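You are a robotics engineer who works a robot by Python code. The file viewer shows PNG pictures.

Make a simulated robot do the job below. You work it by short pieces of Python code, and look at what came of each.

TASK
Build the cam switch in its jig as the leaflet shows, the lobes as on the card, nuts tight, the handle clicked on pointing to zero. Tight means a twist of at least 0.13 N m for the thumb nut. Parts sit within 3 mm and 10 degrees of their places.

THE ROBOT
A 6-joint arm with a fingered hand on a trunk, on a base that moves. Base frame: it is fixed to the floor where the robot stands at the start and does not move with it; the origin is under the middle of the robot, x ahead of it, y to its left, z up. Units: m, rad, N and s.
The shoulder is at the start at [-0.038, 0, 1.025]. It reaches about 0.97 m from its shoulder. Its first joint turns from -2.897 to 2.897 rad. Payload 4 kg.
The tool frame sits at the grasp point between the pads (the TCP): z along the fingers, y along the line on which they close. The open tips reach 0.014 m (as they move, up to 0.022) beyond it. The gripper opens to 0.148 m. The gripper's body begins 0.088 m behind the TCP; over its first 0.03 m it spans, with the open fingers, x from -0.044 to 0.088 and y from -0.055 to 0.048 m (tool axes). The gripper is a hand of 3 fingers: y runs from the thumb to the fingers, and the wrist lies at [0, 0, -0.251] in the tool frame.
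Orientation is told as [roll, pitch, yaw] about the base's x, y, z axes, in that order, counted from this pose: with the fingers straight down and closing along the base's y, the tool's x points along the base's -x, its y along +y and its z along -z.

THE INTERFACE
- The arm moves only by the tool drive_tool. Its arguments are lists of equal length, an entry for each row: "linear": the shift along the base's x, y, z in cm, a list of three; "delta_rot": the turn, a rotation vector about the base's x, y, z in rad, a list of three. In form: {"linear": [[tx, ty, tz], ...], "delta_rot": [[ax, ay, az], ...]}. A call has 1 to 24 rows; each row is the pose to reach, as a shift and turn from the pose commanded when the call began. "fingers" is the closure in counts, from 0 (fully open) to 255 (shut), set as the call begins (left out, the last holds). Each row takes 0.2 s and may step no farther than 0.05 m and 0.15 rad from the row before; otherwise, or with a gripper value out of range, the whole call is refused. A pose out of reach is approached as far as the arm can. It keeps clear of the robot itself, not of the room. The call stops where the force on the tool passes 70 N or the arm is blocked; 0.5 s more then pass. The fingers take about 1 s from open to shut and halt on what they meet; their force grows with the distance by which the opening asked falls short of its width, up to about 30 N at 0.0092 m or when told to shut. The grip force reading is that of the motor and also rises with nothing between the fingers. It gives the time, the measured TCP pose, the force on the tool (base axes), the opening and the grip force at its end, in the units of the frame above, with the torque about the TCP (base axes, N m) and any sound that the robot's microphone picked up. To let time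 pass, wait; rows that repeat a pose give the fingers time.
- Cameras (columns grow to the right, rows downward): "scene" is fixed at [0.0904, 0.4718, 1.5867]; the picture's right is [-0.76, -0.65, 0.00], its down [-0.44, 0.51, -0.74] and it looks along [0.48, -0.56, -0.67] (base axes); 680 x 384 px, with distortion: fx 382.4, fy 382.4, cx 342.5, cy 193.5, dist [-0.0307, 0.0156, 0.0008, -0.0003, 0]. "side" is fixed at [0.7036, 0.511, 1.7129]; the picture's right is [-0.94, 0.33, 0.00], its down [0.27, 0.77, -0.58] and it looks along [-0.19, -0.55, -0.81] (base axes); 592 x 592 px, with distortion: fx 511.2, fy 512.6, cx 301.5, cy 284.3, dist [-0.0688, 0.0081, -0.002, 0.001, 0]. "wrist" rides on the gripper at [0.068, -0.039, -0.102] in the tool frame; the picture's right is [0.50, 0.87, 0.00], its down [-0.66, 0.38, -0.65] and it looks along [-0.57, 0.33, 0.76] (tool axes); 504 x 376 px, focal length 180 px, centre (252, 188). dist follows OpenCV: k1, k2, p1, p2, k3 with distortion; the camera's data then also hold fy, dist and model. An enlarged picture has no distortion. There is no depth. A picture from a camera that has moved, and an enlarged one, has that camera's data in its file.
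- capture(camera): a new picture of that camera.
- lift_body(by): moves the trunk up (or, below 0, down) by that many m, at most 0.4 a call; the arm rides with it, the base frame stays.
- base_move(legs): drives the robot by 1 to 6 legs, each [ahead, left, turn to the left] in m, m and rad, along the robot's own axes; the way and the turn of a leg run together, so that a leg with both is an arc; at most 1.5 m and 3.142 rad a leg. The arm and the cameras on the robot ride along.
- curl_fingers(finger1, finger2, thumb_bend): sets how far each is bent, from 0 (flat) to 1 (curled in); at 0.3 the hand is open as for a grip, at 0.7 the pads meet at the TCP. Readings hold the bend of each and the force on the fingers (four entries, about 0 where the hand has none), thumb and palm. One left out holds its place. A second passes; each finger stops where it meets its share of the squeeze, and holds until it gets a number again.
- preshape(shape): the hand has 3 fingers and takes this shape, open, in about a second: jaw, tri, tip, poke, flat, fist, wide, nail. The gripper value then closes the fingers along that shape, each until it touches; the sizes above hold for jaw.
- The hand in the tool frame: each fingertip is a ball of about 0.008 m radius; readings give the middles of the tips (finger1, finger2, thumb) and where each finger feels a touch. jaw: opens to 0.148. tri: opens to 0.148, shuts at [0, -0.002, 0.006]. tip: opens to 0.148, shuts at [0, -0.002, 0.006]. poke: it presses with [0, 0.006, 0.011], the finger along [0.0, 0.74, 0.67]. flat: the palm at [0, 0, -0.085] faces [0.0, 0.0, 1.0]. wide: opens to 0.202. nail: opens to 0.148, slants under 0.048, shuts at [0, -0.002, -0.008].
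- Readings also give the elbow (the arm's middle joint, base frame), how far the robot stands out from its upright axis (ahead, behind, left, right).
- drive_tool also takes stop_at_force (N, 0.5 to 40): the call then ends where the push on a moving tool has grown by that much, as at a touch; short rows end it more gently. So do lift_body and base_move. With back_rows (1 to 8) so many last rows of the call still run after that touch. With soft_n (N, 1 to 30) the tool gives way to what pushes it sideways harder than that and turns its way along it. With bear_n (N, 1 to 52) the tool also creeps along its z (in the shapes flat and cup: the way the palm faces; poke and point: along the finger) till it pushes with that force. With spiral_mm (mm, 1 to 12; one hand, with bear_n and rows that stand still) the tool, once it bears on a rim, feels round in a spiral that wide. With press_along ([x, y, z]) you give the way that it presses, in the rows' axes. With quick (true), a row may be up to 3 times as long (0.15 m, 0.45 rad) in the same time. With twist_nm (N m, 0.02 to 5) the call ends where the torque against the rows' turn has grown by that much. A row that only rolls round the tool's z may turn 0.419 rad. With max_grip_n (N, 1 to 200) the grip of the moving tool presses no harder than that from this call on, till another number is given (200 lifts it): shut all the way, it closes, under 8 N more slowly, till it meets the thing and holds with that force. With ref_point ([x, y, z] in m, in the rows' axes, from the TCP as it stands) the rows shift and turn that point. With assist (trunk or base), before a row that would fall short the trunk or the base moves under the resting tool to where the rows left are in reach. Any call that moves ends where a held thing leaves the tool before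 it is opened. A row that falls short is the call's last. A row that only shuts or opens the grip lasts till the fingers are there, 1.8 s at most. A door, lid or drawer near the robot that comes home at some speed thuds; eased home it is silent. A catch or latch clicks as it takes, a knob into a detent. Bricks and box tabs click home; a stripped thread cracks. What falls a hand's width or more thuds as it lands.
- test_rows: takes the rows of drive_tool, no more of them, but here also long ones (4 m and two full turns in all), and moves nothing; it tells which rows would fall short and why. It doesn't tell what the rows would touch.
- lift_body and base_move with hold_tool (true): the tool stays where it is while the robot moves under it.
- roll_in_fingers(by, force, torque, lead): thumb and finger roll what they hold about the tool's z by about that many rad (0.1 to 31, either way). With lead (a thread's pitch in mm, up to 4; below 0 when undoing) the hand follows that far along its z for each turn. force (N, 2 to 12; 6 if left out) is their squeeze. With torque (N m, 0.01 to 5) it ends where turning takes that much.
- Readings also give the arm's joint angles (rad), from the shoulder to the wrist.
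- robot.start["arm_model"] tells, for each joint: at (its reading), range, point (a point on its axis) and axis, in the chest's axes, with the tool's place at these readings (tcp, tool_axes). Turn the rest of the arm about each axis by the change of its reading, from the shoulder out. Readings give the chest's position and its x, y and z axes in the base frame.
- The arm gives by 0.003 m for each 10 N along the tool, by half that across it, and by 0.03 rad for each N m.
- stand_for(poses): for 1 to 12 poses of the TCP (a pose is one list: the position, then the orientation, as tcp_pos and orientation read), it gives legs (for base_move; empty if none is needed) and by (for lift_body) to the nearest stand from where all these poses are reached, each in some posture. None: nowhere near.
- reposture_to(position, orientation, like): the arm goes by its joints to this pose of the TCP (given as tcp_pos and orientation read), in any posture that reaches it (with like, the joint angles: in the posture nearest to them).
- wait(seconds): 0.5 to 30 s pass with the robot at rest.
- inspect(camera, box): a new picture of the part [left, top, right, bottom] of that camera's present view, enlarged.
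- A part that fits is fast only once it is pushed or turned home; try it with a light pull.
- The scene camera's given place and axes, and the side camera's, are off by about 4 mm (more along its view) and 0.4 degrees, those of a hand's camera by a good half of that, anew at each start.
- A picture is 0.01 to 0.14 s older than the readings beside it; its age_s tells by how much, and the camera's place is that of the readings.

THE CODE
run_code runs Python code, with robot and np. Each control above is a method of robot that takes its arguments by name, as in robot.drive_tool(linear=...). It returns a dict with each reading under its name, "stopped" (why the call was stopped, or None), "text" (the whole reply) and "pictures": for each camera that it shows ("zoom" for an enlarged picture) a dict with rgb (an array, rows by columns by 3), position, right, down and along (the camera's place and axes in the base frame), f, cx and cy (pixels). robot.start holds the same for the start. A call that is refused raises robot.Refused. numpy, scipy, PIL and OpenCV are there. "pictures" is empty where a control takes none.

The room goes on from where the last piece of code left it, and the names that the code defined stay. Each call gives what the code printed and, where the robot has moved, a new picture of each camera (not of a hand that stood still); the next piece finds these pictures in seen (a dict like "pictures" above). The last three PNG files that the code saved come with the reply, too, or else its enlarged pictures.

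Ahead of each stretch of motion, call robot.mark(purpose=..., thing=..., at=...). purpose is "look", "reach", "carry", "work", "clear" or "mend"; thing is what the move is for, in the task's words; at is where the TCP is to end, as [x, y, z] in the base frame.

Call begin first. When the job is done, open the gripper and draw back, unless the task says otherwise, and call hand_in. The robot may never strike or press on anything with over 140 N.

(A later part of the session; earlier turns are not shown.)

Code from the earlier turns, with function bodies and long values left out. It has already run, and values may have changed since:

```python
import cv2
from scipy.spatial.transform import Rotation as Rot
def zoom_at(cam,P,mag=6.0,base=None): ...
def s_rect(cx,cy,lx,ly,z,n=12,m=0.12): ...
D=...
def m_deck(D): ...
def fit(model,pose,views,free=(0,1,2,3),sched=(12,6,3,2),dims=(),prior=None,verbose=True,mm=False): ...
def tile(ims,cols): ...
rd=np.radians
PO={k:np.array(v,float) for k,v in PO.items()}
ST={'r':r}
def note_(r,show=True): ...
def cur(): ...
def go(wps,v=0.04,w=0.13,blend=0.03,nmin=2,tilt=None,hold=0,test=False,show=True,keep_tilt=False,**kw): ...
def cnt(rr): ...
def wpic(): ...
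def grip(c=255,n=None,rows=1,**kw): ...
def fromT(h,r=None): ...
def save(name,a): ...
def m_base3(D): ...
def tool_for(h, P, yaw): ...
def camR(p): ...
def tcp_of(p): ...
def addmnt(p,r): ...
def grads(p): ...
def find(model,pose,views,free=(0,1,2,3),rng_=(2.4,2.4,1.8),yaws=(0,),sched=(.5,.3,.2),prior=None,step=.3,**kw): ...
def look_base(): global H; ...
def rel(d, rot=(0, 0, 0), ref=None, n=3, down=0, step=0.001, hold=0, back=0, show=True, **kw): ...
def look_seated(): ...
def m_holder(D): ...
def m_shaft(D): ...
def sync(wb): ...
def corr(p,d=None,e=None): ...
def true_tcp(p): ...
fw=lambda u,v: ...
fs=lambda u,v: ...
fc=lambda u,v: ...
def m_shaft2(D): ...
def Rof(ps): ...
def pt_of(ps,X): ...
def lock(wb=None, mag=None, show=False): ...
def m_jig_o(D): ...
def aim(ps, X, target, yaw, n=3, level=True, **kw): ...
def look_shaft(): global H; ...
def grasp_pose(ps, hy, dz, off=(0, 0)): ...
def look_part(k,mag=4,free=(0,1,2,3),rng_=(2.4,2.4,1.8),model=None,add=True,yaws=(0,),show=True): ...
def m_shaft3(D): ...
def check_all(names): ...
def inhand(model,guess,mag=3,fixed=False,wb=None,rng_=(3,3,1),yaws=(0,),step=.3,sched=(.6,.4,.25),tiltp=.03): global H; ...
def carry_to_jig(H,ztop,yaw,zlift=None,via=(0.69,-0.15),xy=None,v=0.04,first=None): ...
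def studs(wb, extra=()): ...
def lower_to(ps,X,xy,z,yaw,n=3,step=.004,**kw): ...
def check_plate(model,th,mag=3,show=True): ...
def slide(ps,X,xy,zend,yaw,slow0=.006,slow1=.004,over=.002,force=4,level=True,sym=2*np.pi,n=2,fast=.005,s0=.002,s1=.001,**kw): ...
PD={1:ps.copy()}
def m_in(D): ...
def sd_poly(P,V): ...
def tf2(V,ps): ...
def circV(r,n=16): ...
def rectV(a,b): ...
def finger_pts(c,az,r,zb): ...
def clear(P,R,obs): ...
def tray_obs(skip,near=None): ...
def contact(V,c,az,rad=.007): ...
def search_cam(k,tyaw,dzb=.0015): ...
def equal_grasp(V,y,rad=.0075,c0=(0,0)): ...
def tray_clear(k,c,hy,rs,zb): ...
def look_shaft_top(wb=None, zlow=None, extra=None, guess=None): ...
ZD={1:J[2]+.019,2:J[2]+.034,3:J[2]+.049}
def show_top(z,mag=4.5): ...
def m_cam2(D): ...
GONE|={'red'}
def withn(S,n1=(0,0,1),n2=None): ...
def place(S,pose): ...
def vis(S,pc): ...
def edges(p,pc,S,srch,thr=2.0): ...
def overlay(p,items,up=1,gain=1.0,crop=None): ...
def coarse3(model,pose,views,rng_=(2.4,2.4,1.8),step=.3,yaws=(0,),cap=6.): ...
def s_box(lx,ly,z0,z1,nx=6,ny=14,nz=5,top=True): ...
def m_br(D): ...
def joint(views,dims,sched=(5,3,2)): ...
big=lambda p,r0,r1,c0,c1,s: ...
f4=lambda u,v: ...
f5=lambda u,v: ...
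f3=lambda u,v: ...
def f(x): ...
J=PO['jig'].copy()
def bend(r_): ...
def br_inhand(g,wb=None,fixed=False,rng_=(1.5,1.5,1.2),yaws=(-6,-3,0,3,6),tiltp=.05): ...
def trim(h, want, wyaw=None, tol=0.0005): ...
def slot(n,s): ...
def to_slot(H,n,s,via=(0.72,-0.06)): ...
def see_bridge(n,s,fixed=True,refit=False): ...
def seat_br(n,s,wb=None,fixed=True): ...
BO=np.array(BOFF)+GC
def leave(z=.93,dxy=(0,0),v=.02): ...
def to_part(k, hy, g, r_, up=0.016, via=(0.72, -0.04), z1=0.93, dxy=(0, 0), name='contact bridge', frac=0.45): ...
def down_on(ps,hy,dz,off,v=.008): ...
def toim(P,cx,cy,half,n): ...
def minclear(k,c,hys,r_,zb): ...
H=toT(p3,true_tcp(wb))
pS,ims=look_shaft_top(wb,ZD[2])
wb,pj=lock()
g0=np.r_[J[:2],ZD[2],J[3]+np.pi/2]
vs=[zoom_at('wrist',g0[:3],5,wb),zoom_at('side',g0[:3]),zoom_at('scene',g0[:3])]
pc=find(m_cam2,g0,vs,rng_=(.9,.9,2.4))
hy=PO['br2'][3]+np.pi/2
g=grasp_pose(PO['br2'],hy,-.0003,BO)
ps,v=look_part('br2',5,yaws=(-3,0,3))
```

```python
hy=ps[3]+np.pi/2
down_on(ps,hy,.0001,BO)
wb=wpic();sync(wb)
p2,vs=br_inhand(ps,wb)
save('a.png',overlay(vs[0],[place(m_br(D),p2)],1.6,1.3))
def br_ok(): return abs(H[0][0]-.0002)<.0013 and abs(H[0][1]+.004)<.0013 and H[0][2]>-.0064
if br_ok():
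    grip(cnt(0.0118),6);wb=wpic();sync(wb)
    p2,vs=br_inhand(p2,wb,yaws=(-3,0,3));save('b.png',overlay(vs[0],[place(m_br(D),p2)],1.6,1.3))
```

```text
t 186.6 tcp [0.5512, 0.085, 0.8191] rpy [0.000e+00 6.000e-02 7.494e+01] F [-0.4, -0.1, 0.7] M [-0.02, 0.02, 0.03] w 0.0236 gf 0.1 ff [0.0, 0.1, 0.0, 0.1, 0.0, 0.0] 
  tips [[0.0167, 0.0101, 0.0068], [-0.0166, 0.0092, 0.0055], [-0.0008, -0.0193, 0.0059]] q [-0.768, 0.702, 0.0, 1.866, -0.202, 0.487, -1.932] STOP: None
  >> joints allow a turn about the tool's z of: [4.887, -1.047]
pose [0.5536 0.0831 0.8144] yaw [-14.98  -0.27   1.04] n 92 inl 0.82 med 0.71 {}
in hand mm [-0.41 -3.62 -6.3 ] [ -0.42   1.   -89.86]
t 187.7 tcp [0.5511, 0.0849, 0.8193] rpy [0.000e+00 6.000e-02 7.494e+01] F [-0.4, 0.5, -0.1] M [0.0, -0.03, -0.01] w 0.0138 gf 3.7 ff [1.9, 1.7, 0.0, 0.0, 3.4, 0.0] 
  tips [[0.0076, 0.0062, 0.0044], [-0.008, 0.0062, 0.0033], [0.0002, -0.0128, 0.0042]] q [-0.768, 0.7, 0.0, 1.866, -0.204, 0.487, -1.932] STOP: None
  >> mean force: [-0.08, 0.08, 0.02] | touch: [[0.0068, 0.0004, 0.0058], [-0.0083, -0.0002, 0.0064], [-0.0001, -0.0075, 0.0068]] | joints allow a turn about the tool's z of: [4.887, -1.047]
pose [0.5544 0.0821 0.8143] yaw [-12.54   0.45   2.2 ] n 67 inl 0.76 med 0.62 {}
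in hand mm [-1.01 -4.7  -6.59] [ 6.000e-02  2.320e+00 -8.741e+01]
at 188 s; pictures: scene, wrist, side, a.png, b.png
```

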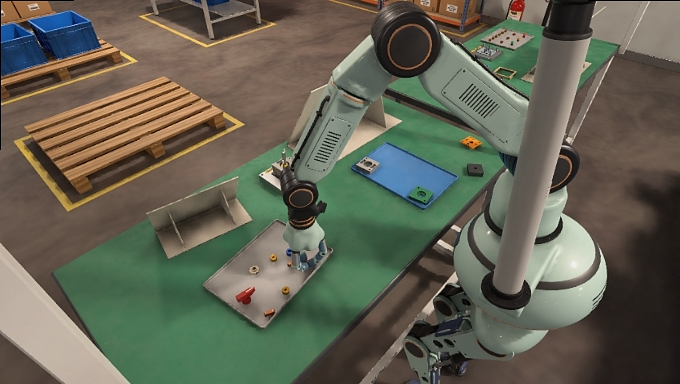

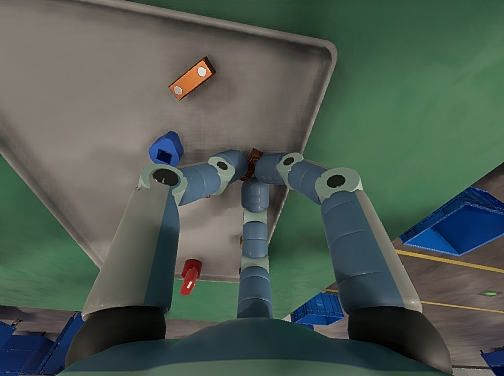

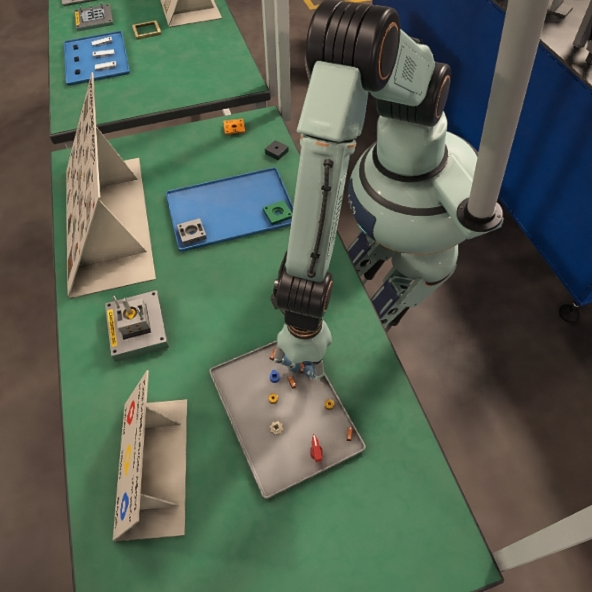

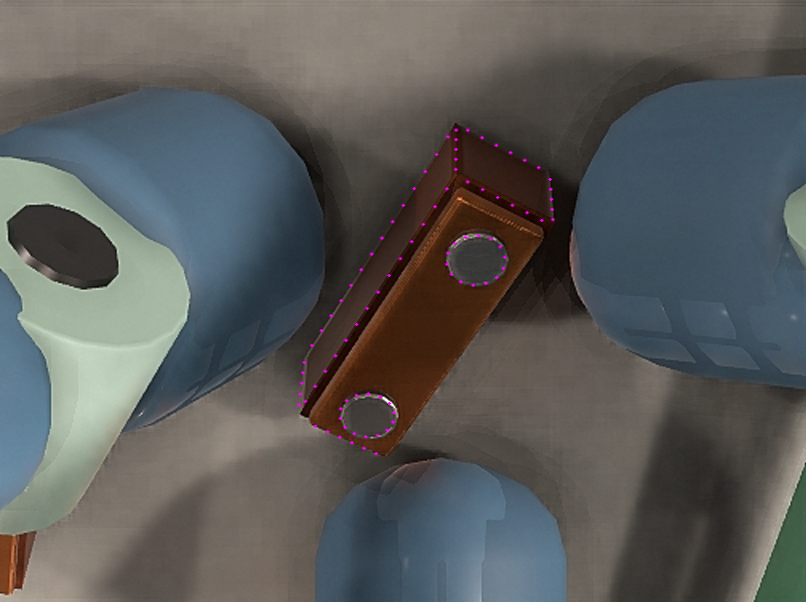

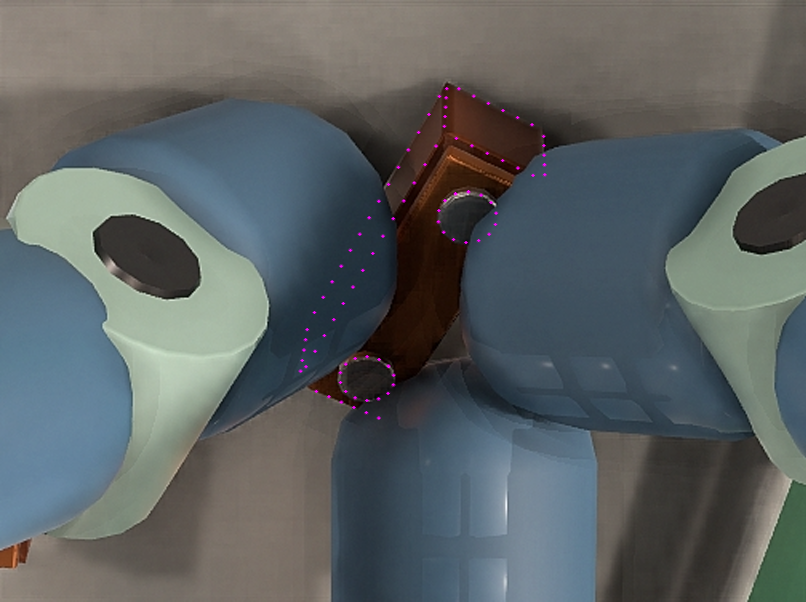

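```python
GONE.add('br2');T=slot(2,1);p,o=cur()
robot.mark(purpose='carry',thing='contact bridge into the front slot',at=[float(T[0]-.004),float(T[1]),float(T[2]+.0145)])
go([[p[0],p[1],p[2]+.022,o[2]]],v=.012,show=True)
wb=wpic();sync(wb)
p2,vs=br_inhand(fromT(H),wb,yaws=(-3,0,3));save('a.png',overlay(vs[0],[place(m_br(D),p2)],1.6,1.3))
```

```text
t 188.8 tcp [0.5488, 0.0853, 0.8353] rpy [0.000e+00 6.000e-02 7.494e+01] F [-0.5, 0.4, -0.9] M [0.01, 0.03, -0.02] w 0.0082 gf 5.4 ff [0.0, 0.1, 0.0, 0.0, 0.0, 0.1] 
  tips [[0.0062, 0.0027, 0.0045], [-0.0069, 0.0043, 0.0039], [0.0001, -0.0093, 0.0048]] q [-0.771, 0.665, 0.0, 1.873, -0.194, 0.517, -1.941] STOP: stopped in row 2: the held thing left the tool; the commanded pose is now the measured one
  >> joints allow a turn about the tool's z of: [4.887, -1.047] | stopped in row 2: the held thing left the tool; the commanded pose is now the measured one
pose [0.5554 0.0798 0.8283] yaw [-10.14   1.64   3.07] n 45 inl 0.82 med 0.58 {}
in hand mm [-2.36 -6.65 -7.17] [  1.18   3.5  -84.99]
at 189 s; pictures: scene, wrist, side, a.png
```

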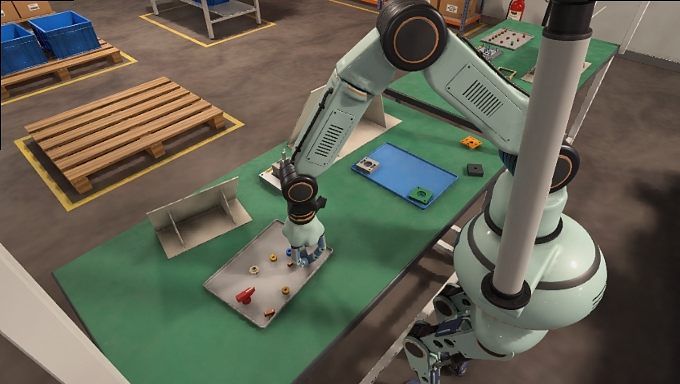

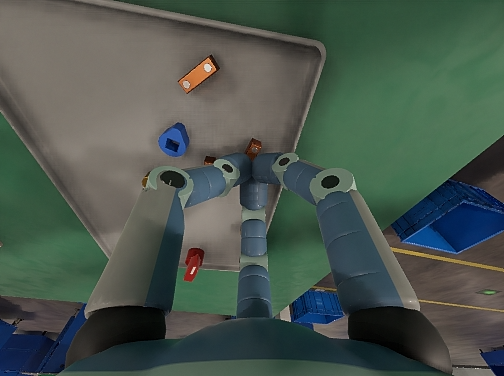

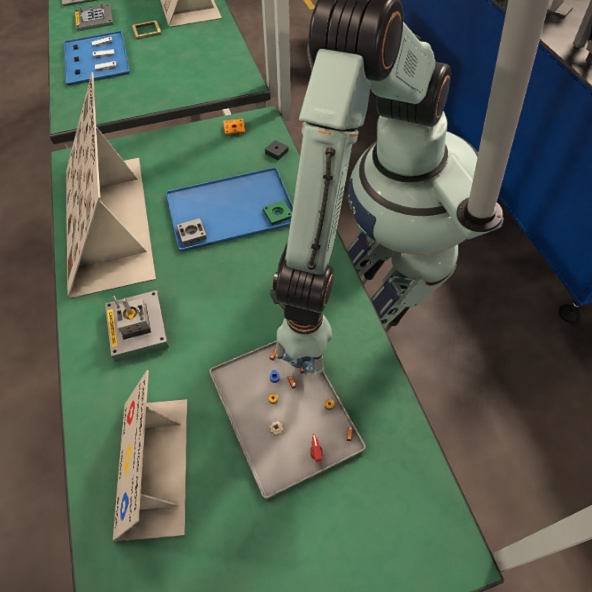

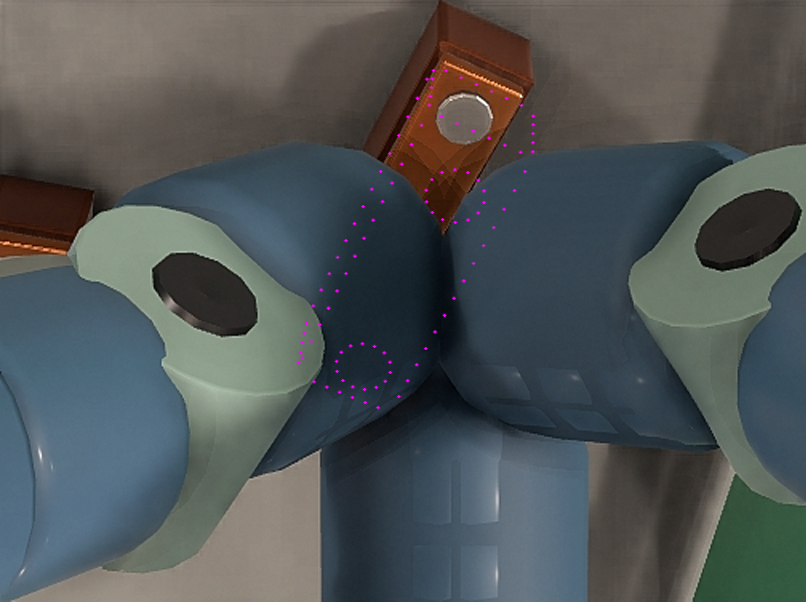

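```python
GONE.discard('br2')
robot.mark(purpose='mend',thing='contact bridge, deeper grip',at=[0.551,0.084,0.818])
grip(cnt(.0195))
ps,v=look_part('br2',5,yaws=(-8,-4,0,4,8),rng_=(3.3,3.3,1.8))
```

```text
t 189.5 tcp [0.5488, 0.0853, 0.8353] rpy [0.000e+00 6.000e-02 7.494e+01] F [-0.5, 0.3, 0.2] M [0.01, -0.02, 0.01] w 0.0226 gf 0.0 ff [0.0, 0.0, 0.0, 0.0, 0.1, 0.0] 
  tips [[0.0171, 0.0101, 0.0061], [-0.016, 0.0102, 0.0057], [0.0008, -0.0203, 0.0054]] q [-0.771, 0.665, 0.0, 1.873, -0.194, 0.517, -1.941] STOP: None
  >> mean force: [-0.1, -0.04, 0.22] | joints allow a turn about the tool's z of: [4.887, -1.047]
pose [0.5544 0.0818 0.8128] yaw [-11.73] n 87 inl 0.71 med 0.69 {}
br2 seen - stored mm [ 0.6  -0.4  -0.97] tcp(pic) [0.5496 0.0839 0.8355]
at 190 s; pictures: scene, wrist, side, a.png
```

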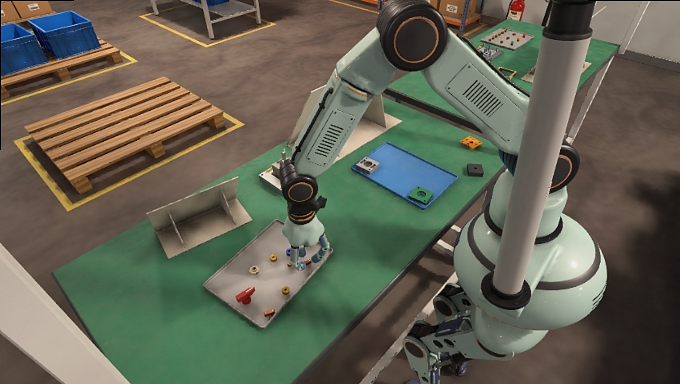

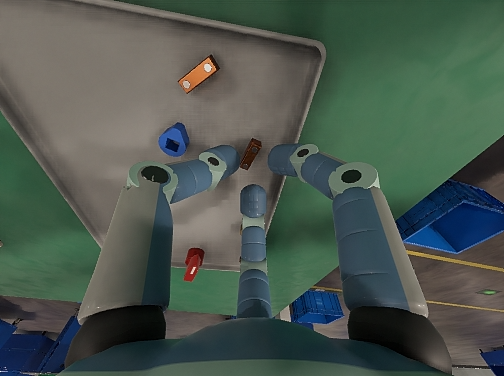

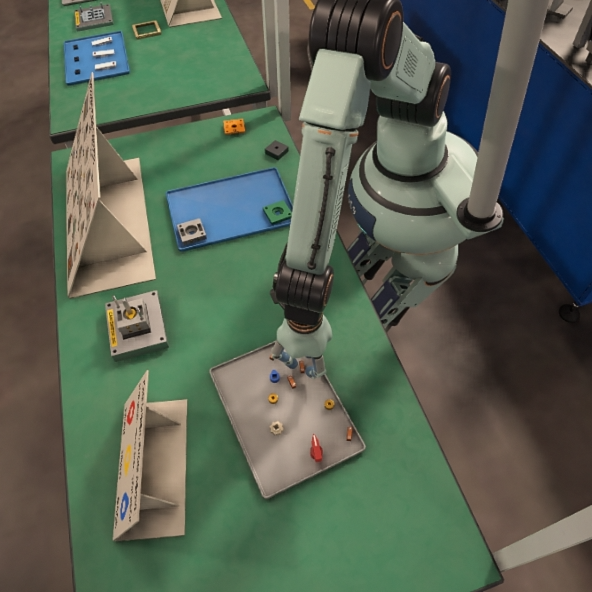

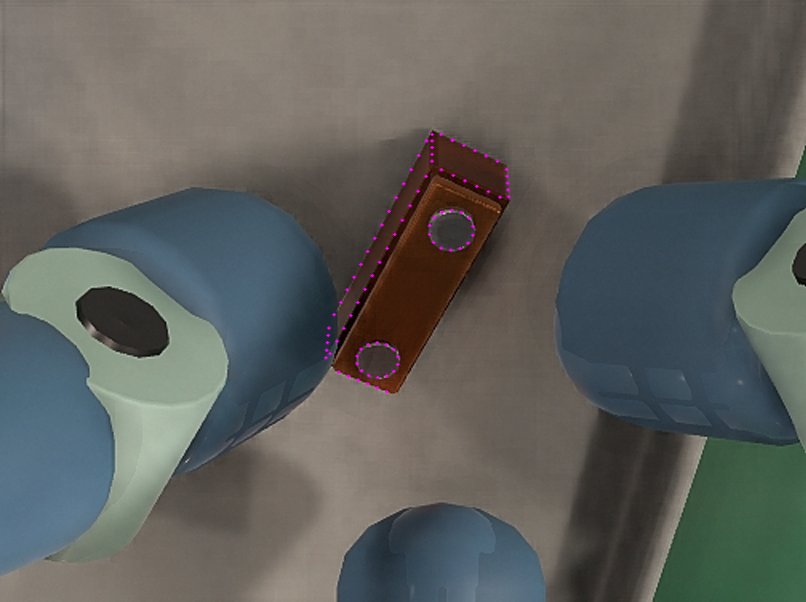

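```python
def down_touch(ps,hy,off,dz=0.,force=1.5,over=.004,s1=.0007):
    g=grasp_pose(ps,hy,dz,off);p,o=cur();Rm=Rot.from_euler('xyz',o);rot=(Rot.from_euler('z',hy)*Rm.inv()).as_rotvec();d=g[:3]-p;T=-d[2]
    zs=list(np.linspace(0,T-.001,int(np.ceil((T-.001)/.005))+1)[1:]);n0=len(zs);zs+=list(np.arange(T-.001+s1,T+over,s1))
    u=[min(1,(i+1)/max(1,n0-1)) for i in range(len(zs))];ST['yaw']=hy
    return note_(robot.drive_tool(linear=[[d[0]*100*a,d[1]*100*a,-z*100] for a,z in zip(u,zs)],delta_rot=[(rot*a).tolist() for a in u],stop_at_force=force))
hy=ps[3]+np.pi/2
down_touch(ps,hy,BO)
wb=wpic();sync(wb)
p2,vs=br_inhand(fromT((np.array([0,-.004,-.005]),Rot.from_euler('z',-np.pi/2))),wb,rng_=(2.1,2.1,1.8))
save('a.png',overlay(vs[0],[place(m_br(D),p2)],1.6,1.3))
```

```text
t 191.9 tcp [0.5512, 0.0827, 0.8192] rpy [-6.000e-02  1.100e-01  7.804e+01] F [-0.3, -0.5, 1.1] M [0.0, -0.02, 0.01] w 0.0235 gf 0.2 ff [0.0, 0.1, 0.1, 0.0, 0.0, 0.0] 
  tips [[0.0171, 0.0101, 0.0061], [-0.016, 0.0102, 0.0057], [0.0008, -0.0203, 0.0054]] q [-0.763, 0.7, 0.0, 1.869, -0.202, 0.483, -1.99] STOP: stopped in row 9: the force on the tool changed by as much as was asked; the commanded pose now lies on the row's line, as far along as the tool got
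  >> joints allow a turn about the tool's z of: [4.887, -1.047] | stopped in row 9: the force on the tool changed by as much as was asked; the commanded pose now lies on the row's line, as far along as the tool got
pose [0.5532 0.08   0.8137] yaw [-11.82  -0.73   0.8 ] n 91 inl 0.82 med 0.59 {}
in hand mm [ 0.53 -3.79 -5.58] [ -0.77   0.66 -89.84]
at 192 s; pictures: scene, wrist, side, a.png
```

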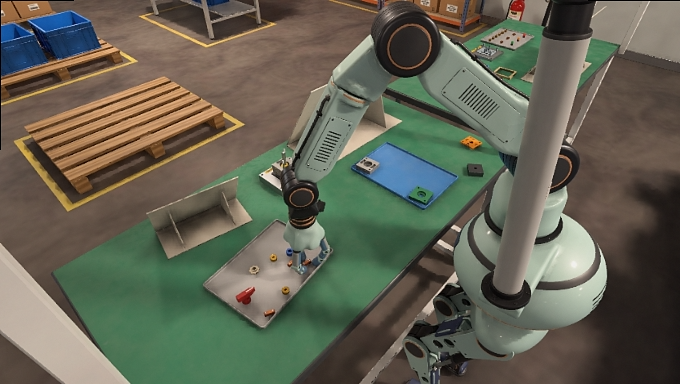

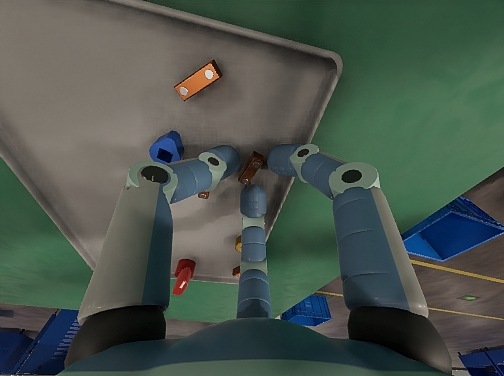

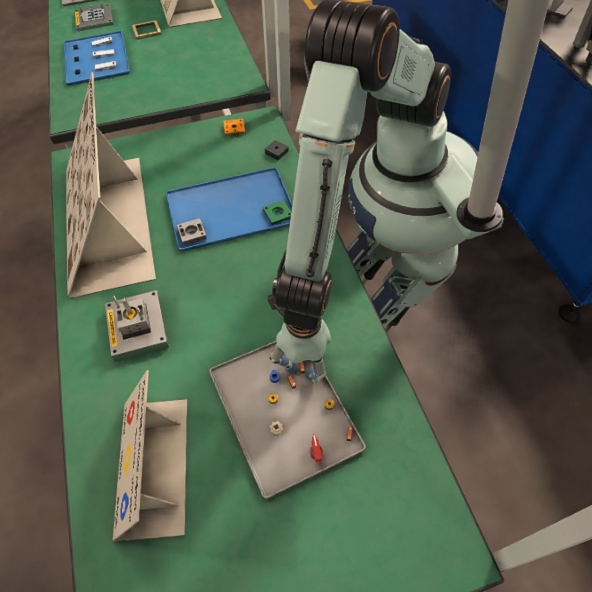

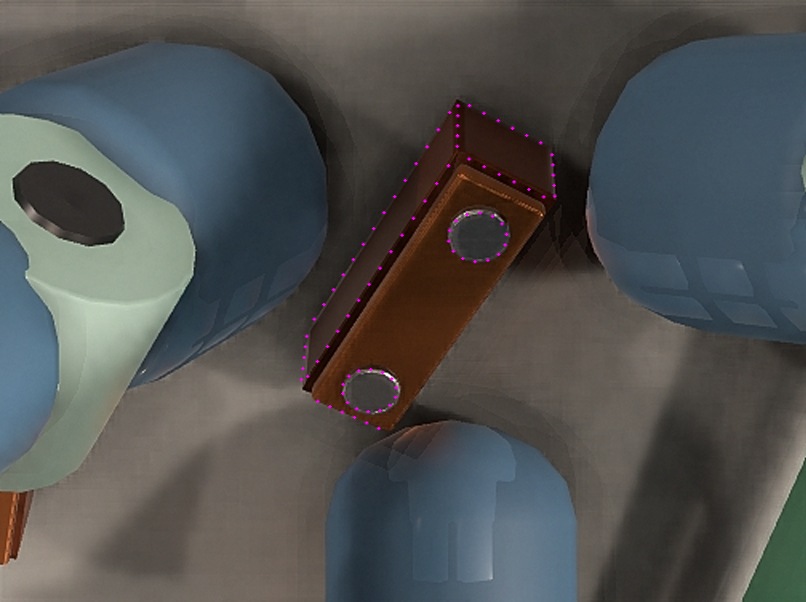

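```python
def close_low(n=5,dz=.0013):
    return note_(robot.drive_tool(linear=[[0,0,-dz*50],[0,0,-dz*100],[0,0,-dz*100],[0,0,-dz*100],[0,0,-dz*100]],delta_rot=[[0,0,0]]*5,fingers=cnt(.0118),max_grip_n=n))
close_low()
wb=wpic();sync(wb)
p2,vs=br_inhand(p2,wb,yaws=(-3,0,3));save('a.png',overlay(vs[0],[place(m_br(D),p2)],1.6,1.3))
```

```text
t 193.0 tcp [0.5516, 0.0833, 0.8185] rpy [-0.17  0.   78.04] F [0.4, -0.4, 2.9] M [0.04, -0.05, 0.0] w 0.0126 gf 4.5 ff [2.0, 2.6, 0.1, 0.0, 7.5, 0.0] 
  tips [[0.0083, 0.0065, 0.0042], [-0.008, 0.0066, 0.0046], [0.0012, -0.0131, 0.0055]] q [-0.763, 0.702, 0.0, 1.869, -0.206, 0.482, -1.986] STOP: None
  >> mean force: [0.44, -0.08, 2.5] | touch: [[0.0076, 0.0001, 0.0044], [-0.0077, 0.0002, 0.0059], [-0.0003, -0.0106, 0.0095]] | joints allow a turn about the tool's z of: [4.887, -1.047]
pose [0.5541 0.0798 0.813 ] yaw [-11.65   0.14  -0.27] n 67 inl 0.72 med 0.92 {}
in hand mm [ 0.35 -4.17 -5.75] [  0.26  -0.12 -89.64]
at 193 s; pictures: scene, wrist, side, a.png
```

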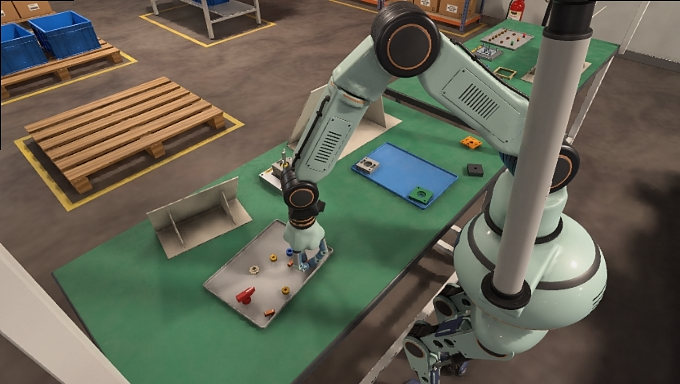

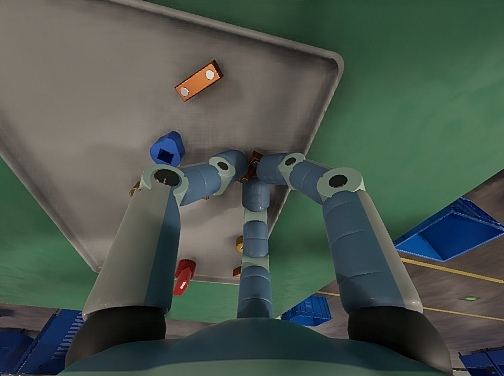

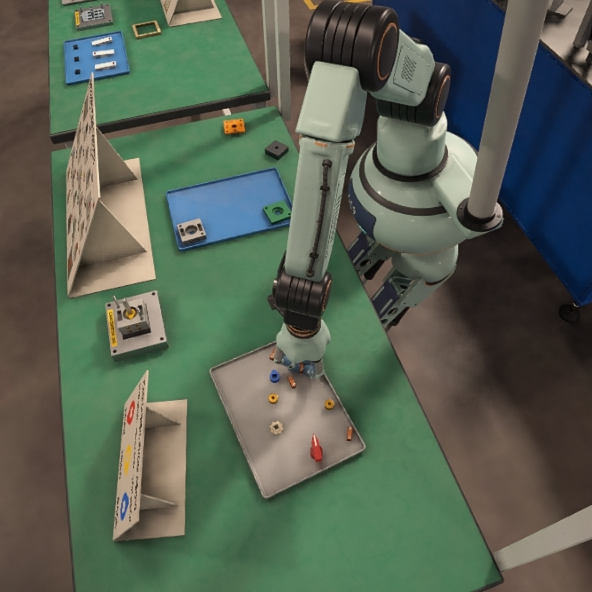

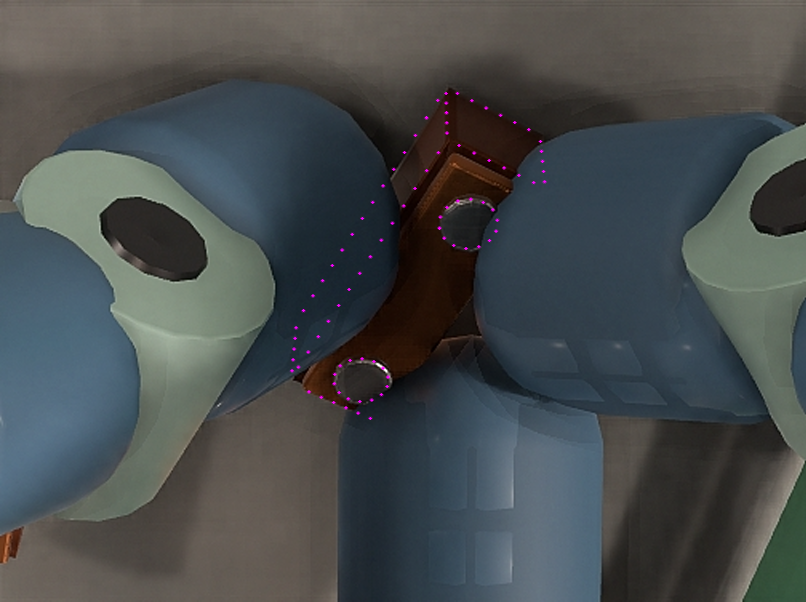

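```python
GONE.add('br2');T=slot(2,1);p,o=cur()
robot.mark(purpose='carry',thing='contact bridge into the front slot',at=[float(T[0]-.004),float(T[1]),float(T[2]+.0145)])
go([[p[0],p[1],p[2]+.018,o[2]]],v=.007,show=True)
wb=wpic();sync(wb)
p2,vs=br_inhand(fromT(H),wb,yaws=(-3,0,3));save('a.png',overlay(vs[0],[place(m_br(D),p2)],1.6,1.3))
```

```text
t 194.1 tcp [0.551, 0.0828, 0.8351] rpy [-6.000e-02  1.100e-01  7.804e+01] F [0.2, -0.5, -0.3] M [0.01, 0.01, 0.02] w 0.0117 gf 5.2 ff [2.2, 2.4, 0.0, 0.0, 4.3, 0.1] 
  tips [[0.0081, 0.0064, 0.003], [-0.0076, 0.0052, 0.0034], [0.0012, -0.0131, 0.0055]] q [-0.766, 0.663, 0.0, 1.874, -0.194, 0.513, -1.998] STOP: None
  >> touch: [[0.0071, 0.001, 0.0057], [-0.0071, 0.0007, 0.0061], [0.0003, -0.0068, 0.0072]] | joints allow a turn about the tool's z of: [4.887, -0.873]
pose [0.5544 0.0801 0.8299] yaw [-14.6   -1.13  -2.63] n 69 inl 0.75 med 0.85 {}
in hand mm [ 0.12 -4.05 -5.74] [ -0.39  -2.63 -92.63]
at 194 s; pictures: scene, wrist, side, a.png
```

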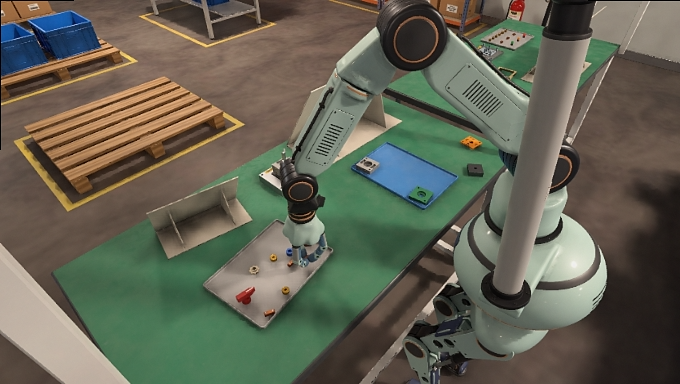

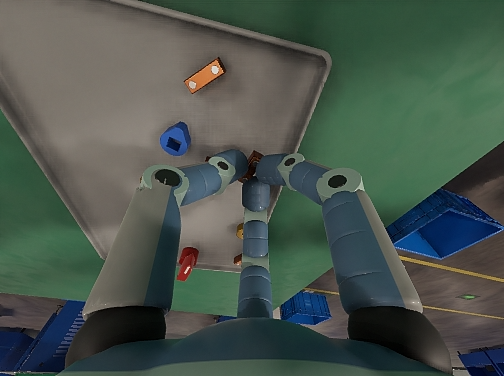

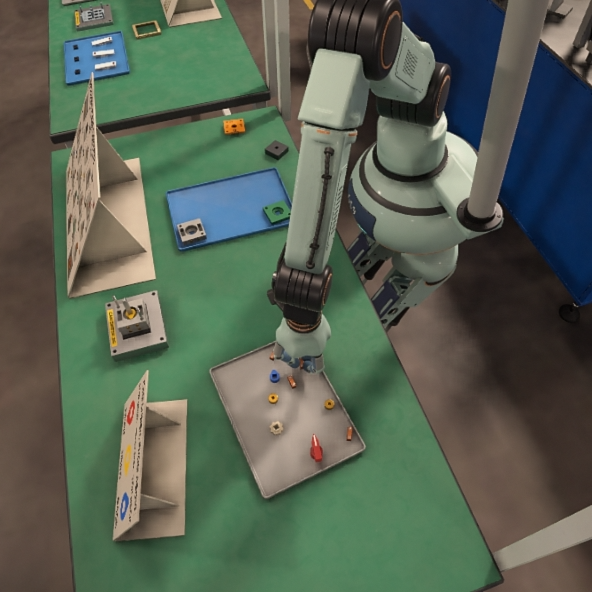

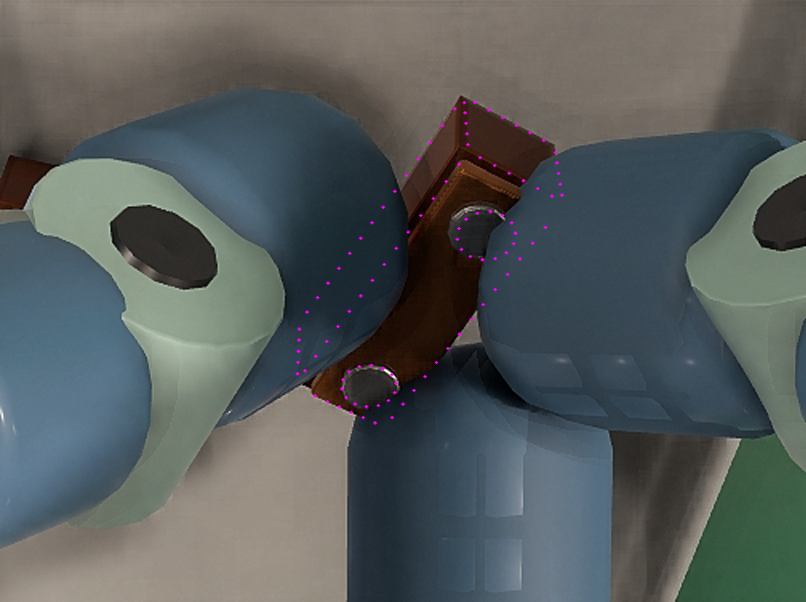

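```python
H=(np.array([.0003,-.0041,-.0063]),Rot.from_euler('z',rd(-89.7)))
to_slot(H,2,1)
ps=see_bridge(2,1)
```

```text
t 197.2 tcp [0.8638, -0.1188, 0.9267] rpy [ 0.23 -0.11 88.29] F [-0.1, 0.1, 0.5] M [-0.04, -0.02, 0.01] w 0.0119 gf 4.8 ff [2.3, 2.4, 0.0, 0.1, 4.0, 0.1] 
  tips [[0.0079, 0.0059, 0.0024], [-0.0076, 0.0052, 0.0034], [0.0012, -0.0131, 0.0055]] q [-0.206, 0.92, 0.0, 0.923, -0.026, 1.171, -2.894] STOP: None
  >> touch: [[0.0059, 0.0013, 0.0061], [-0.0063, 0.0009, 0.0068], [0.0001, -0.0064, 0.0076]] | joints allow a turn about the tool's z of: [5.76, 0.0]
lock [-0.54 -1.66 -0.3   0.06 -0.1  -0.39] n 107 / 144
pose [ 0.8684 -0.1198  0.9209] yaw [ 0.97 -1.    1.88] n 171 inl 0.65 med 1.32 {}
in hand mm [ 0.07 -4.93 -6.03] [ -1.06   1.59 -87.37]
bottom - slot mm [ 0.44 -0.44 52.15] yaw 2.61 tilt [-1.   1.9]
at 197 s; pictures: scene, wrist, side, a.png
```

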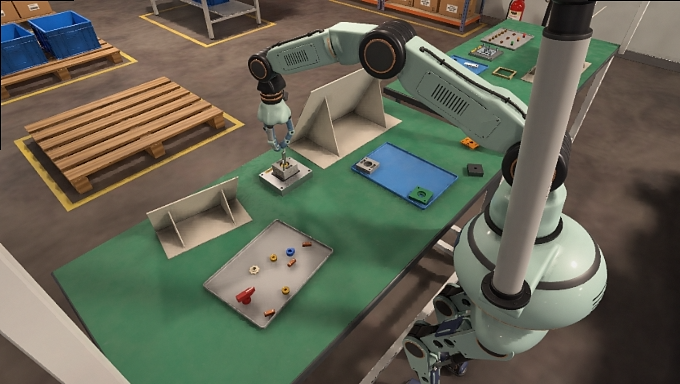

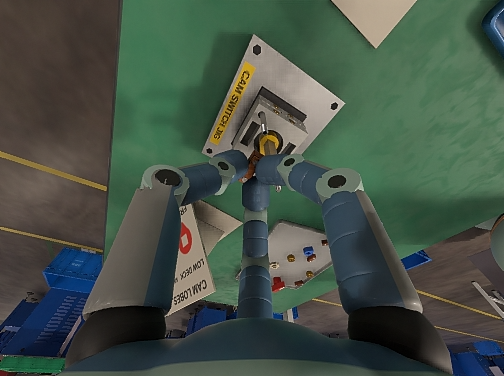

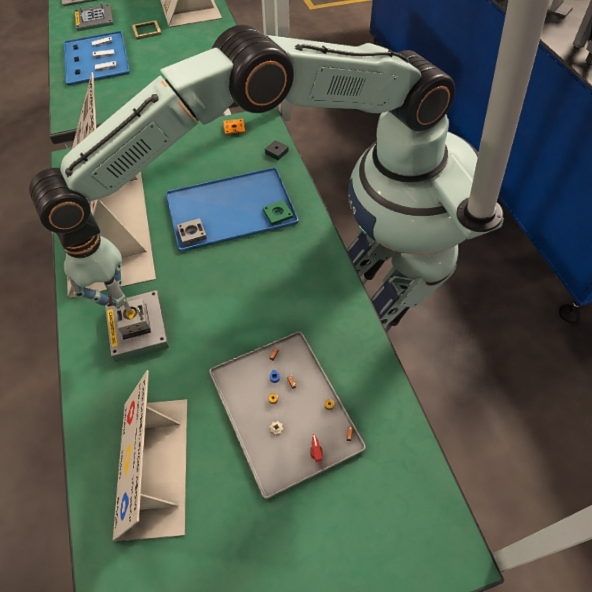

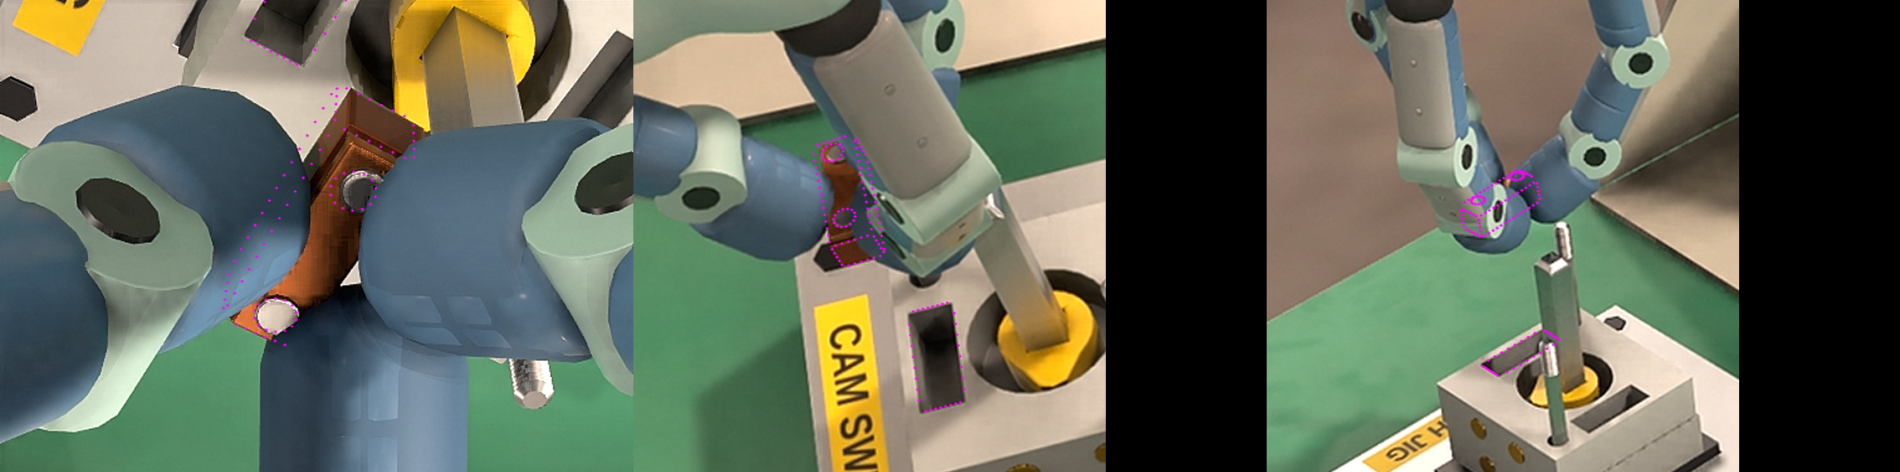

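```python
MASK=[False]
_edges1=edges;_grads1=grads
def fmask(p):
    if '_m' not in p:
        a=cv2.GaussianBlur(p['rgb'].astype(np.float32),(0,0),1.2);R,G,B=a[...,0],a[...,1],a[...,2]
        m=((B>R*1.15+2)|((G>R*1.08+2)&(B>R*.95)))          # blue pads and pale green links
        p['_m']=cv2.dilate(m.astype(np.uint8),np.ones((7,7),np.uint8))>0
    return p['_m']
def edges(p,pc,S,srch,thr=2.0):
    e,n,ok=_edges1(p,pc,S,srch,thr)
    if MASK[0]:
        m=fmask(p);h,w=m.shape;ok=ok&~m[np.clip(np.nan_to_num(e[:,1]).astype(int),0,h-1),np.clip(np.nan_to_num(e[:,0]).astype(int),0,w-1)]
    return e,n,ok
def grads(p):
    G=_grads1(p)
    return G*(~fmask(p))[...,None] if MASK[0] else G
def br_inhand(g,wb=None,fixed=False,rng_=(1.5,1.5,1.2),yaws=(-4,-2,0,2,4),tiltp=.05):
    MASK[0]=True
    try: return inhand(m_br,g,6,fixed=fixed,wb=wb,rng_=rng_,yaws=yaws,step=.2,sched=(.5,.35,.25,.15),tiltp=tiltp)
    finally: MASK[0]=False
def see_bridge(n,s,fixed=True,refit=False,g=None):
    wb,pj=lock();ps,vs=br_inhand(fromT(H if g is None else g),wb,fixed=fixed,yaws=(-3,-1.5,0,1.5,3),tiltp=.03)
    if refit:
        vd=zoom_at('wrist',PD[n][:3],3,wb);d_=fit(m_deck,PD[n],[vd]+vs[1:],sched=(.6,.4,.3),mm=True,verbose=False);print('deck moved',((d_-PD[n])[:3]*1e3).round(2));PD[n]=d_
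    T=slot(n,s);e=Rot.from_euler('z',-T[3]).apply(pt_of(ps,[0,0,-.0088])-T[:3])
    print('bottom - slot mm',(e*1e3).round(2),'yaw',np.degrees((ps[3]-T[3]+np.pi/2)%np.pi-np.pi/2).round(2),'tilt',np.degrees(ps[4:]).round(1))
    it=[place(m_br(D),ps),place(s_rect(s*.021,0,.009,.025,0,8),PD[n])];save('a.png',tile([overlay(vs[0],it,2.2,1.7)[:,150:950],overlay(vs[1],it,3,1.4,800)],2));return ps
ps=see_bridge(2,1,g=(np.array([.0003,-.0041,-.0063]),Rot.from_euler('z',rd(-89.7))))
```

```text
lock [-0.54 -1.66 -0.31  0.06 -0.1  -0.38] n 108 / 144
pose [ 0.8678 -0.1198  0.9207] yaw [-1.93  1.67  3.79] n 74 inl 0.8 med 0.7 {}
in hand mm [ 0.02 -4.31 -6.3 ] [  1.46   3.54 -90.2 ]
bottom - slot mm [-0.49 -0.08 51.9 ] yaw -0.28 tilt [1.7 3.8]
at 197 s; pictures: a.png
```

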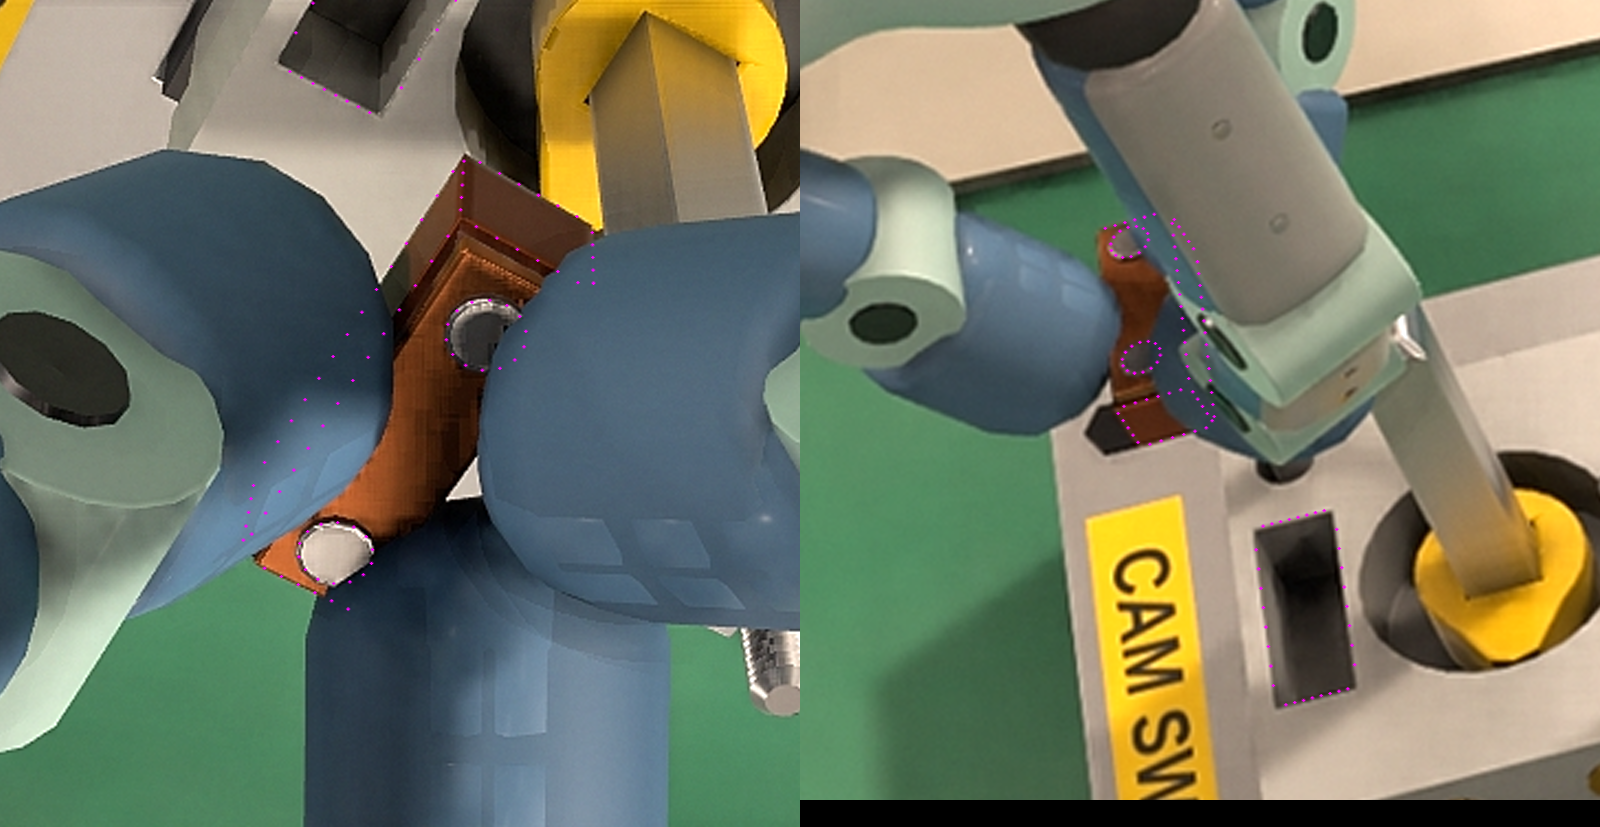

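```python
T=slot(2,1);q=ps.copy();q[4]*=.5
slide(q,[0,0,-.0088],T[:2]+[.0010,0],T[2]+.003,ps[3]-rd(.2),sym=np.pi,force=3,slow0=.016,s0=.004,slow1=.003,over=0,fast=.005,s1=.003,n=1)
ps=see_bridge(2,1,refit=True)
```

```text
shift mm [1.49 0.19 0.  ] turn [-0.84 -3.79 -0.2 ] down 48.9
t 200.0 tcp [0.8651, -0.117, 0.8782] rpy [-3.84  0.63 88.12] F [0.1, -0.3, -0.4] M [0.01, -0.03, 0.0] w 0.0119 gf 4.8 ff [2.2, 2.5, 0.1, 0.0, 3.9, 0.1] 
  tips [[0.0079, 0.0059, 0.0024], [-0.0076, 0.0052, 0.0034], [0.0012, -0.0131, 0.0055]] q [-0.216, 0.934, 0.0, 1.051, -0.068, 0.965, -2.852] STOP: None
  >> touch: [[0.0058, 0.0012, 0.0061], [-0.0055, 0.001, 0.0053], [0.0, -0.0072, 0.0076]] | joints allow a turn about the tool's z of: [5.76, 0.0]
lock [ 0.04 -0.34  0.55 -0.1   0.02 -2.82] n 93 / 144
pose [ 0.8697 -0.1194  0.8716] yaw [-2.66  0.76 -1.21] n 88 inl 0.81 med 0.62 {}
in hand mm [ 0.06 -4.26 -6.44] [  1.44   2.76 -90.55]
deck moved [ 0.16 -0.07 -0.26]
bottom - slot mm [2.   0.35 3.1 ] yaw -0.94 tilt [ 0.8 -1.2]
at 200 s; pictures: scene, wrist, side, a.png
```

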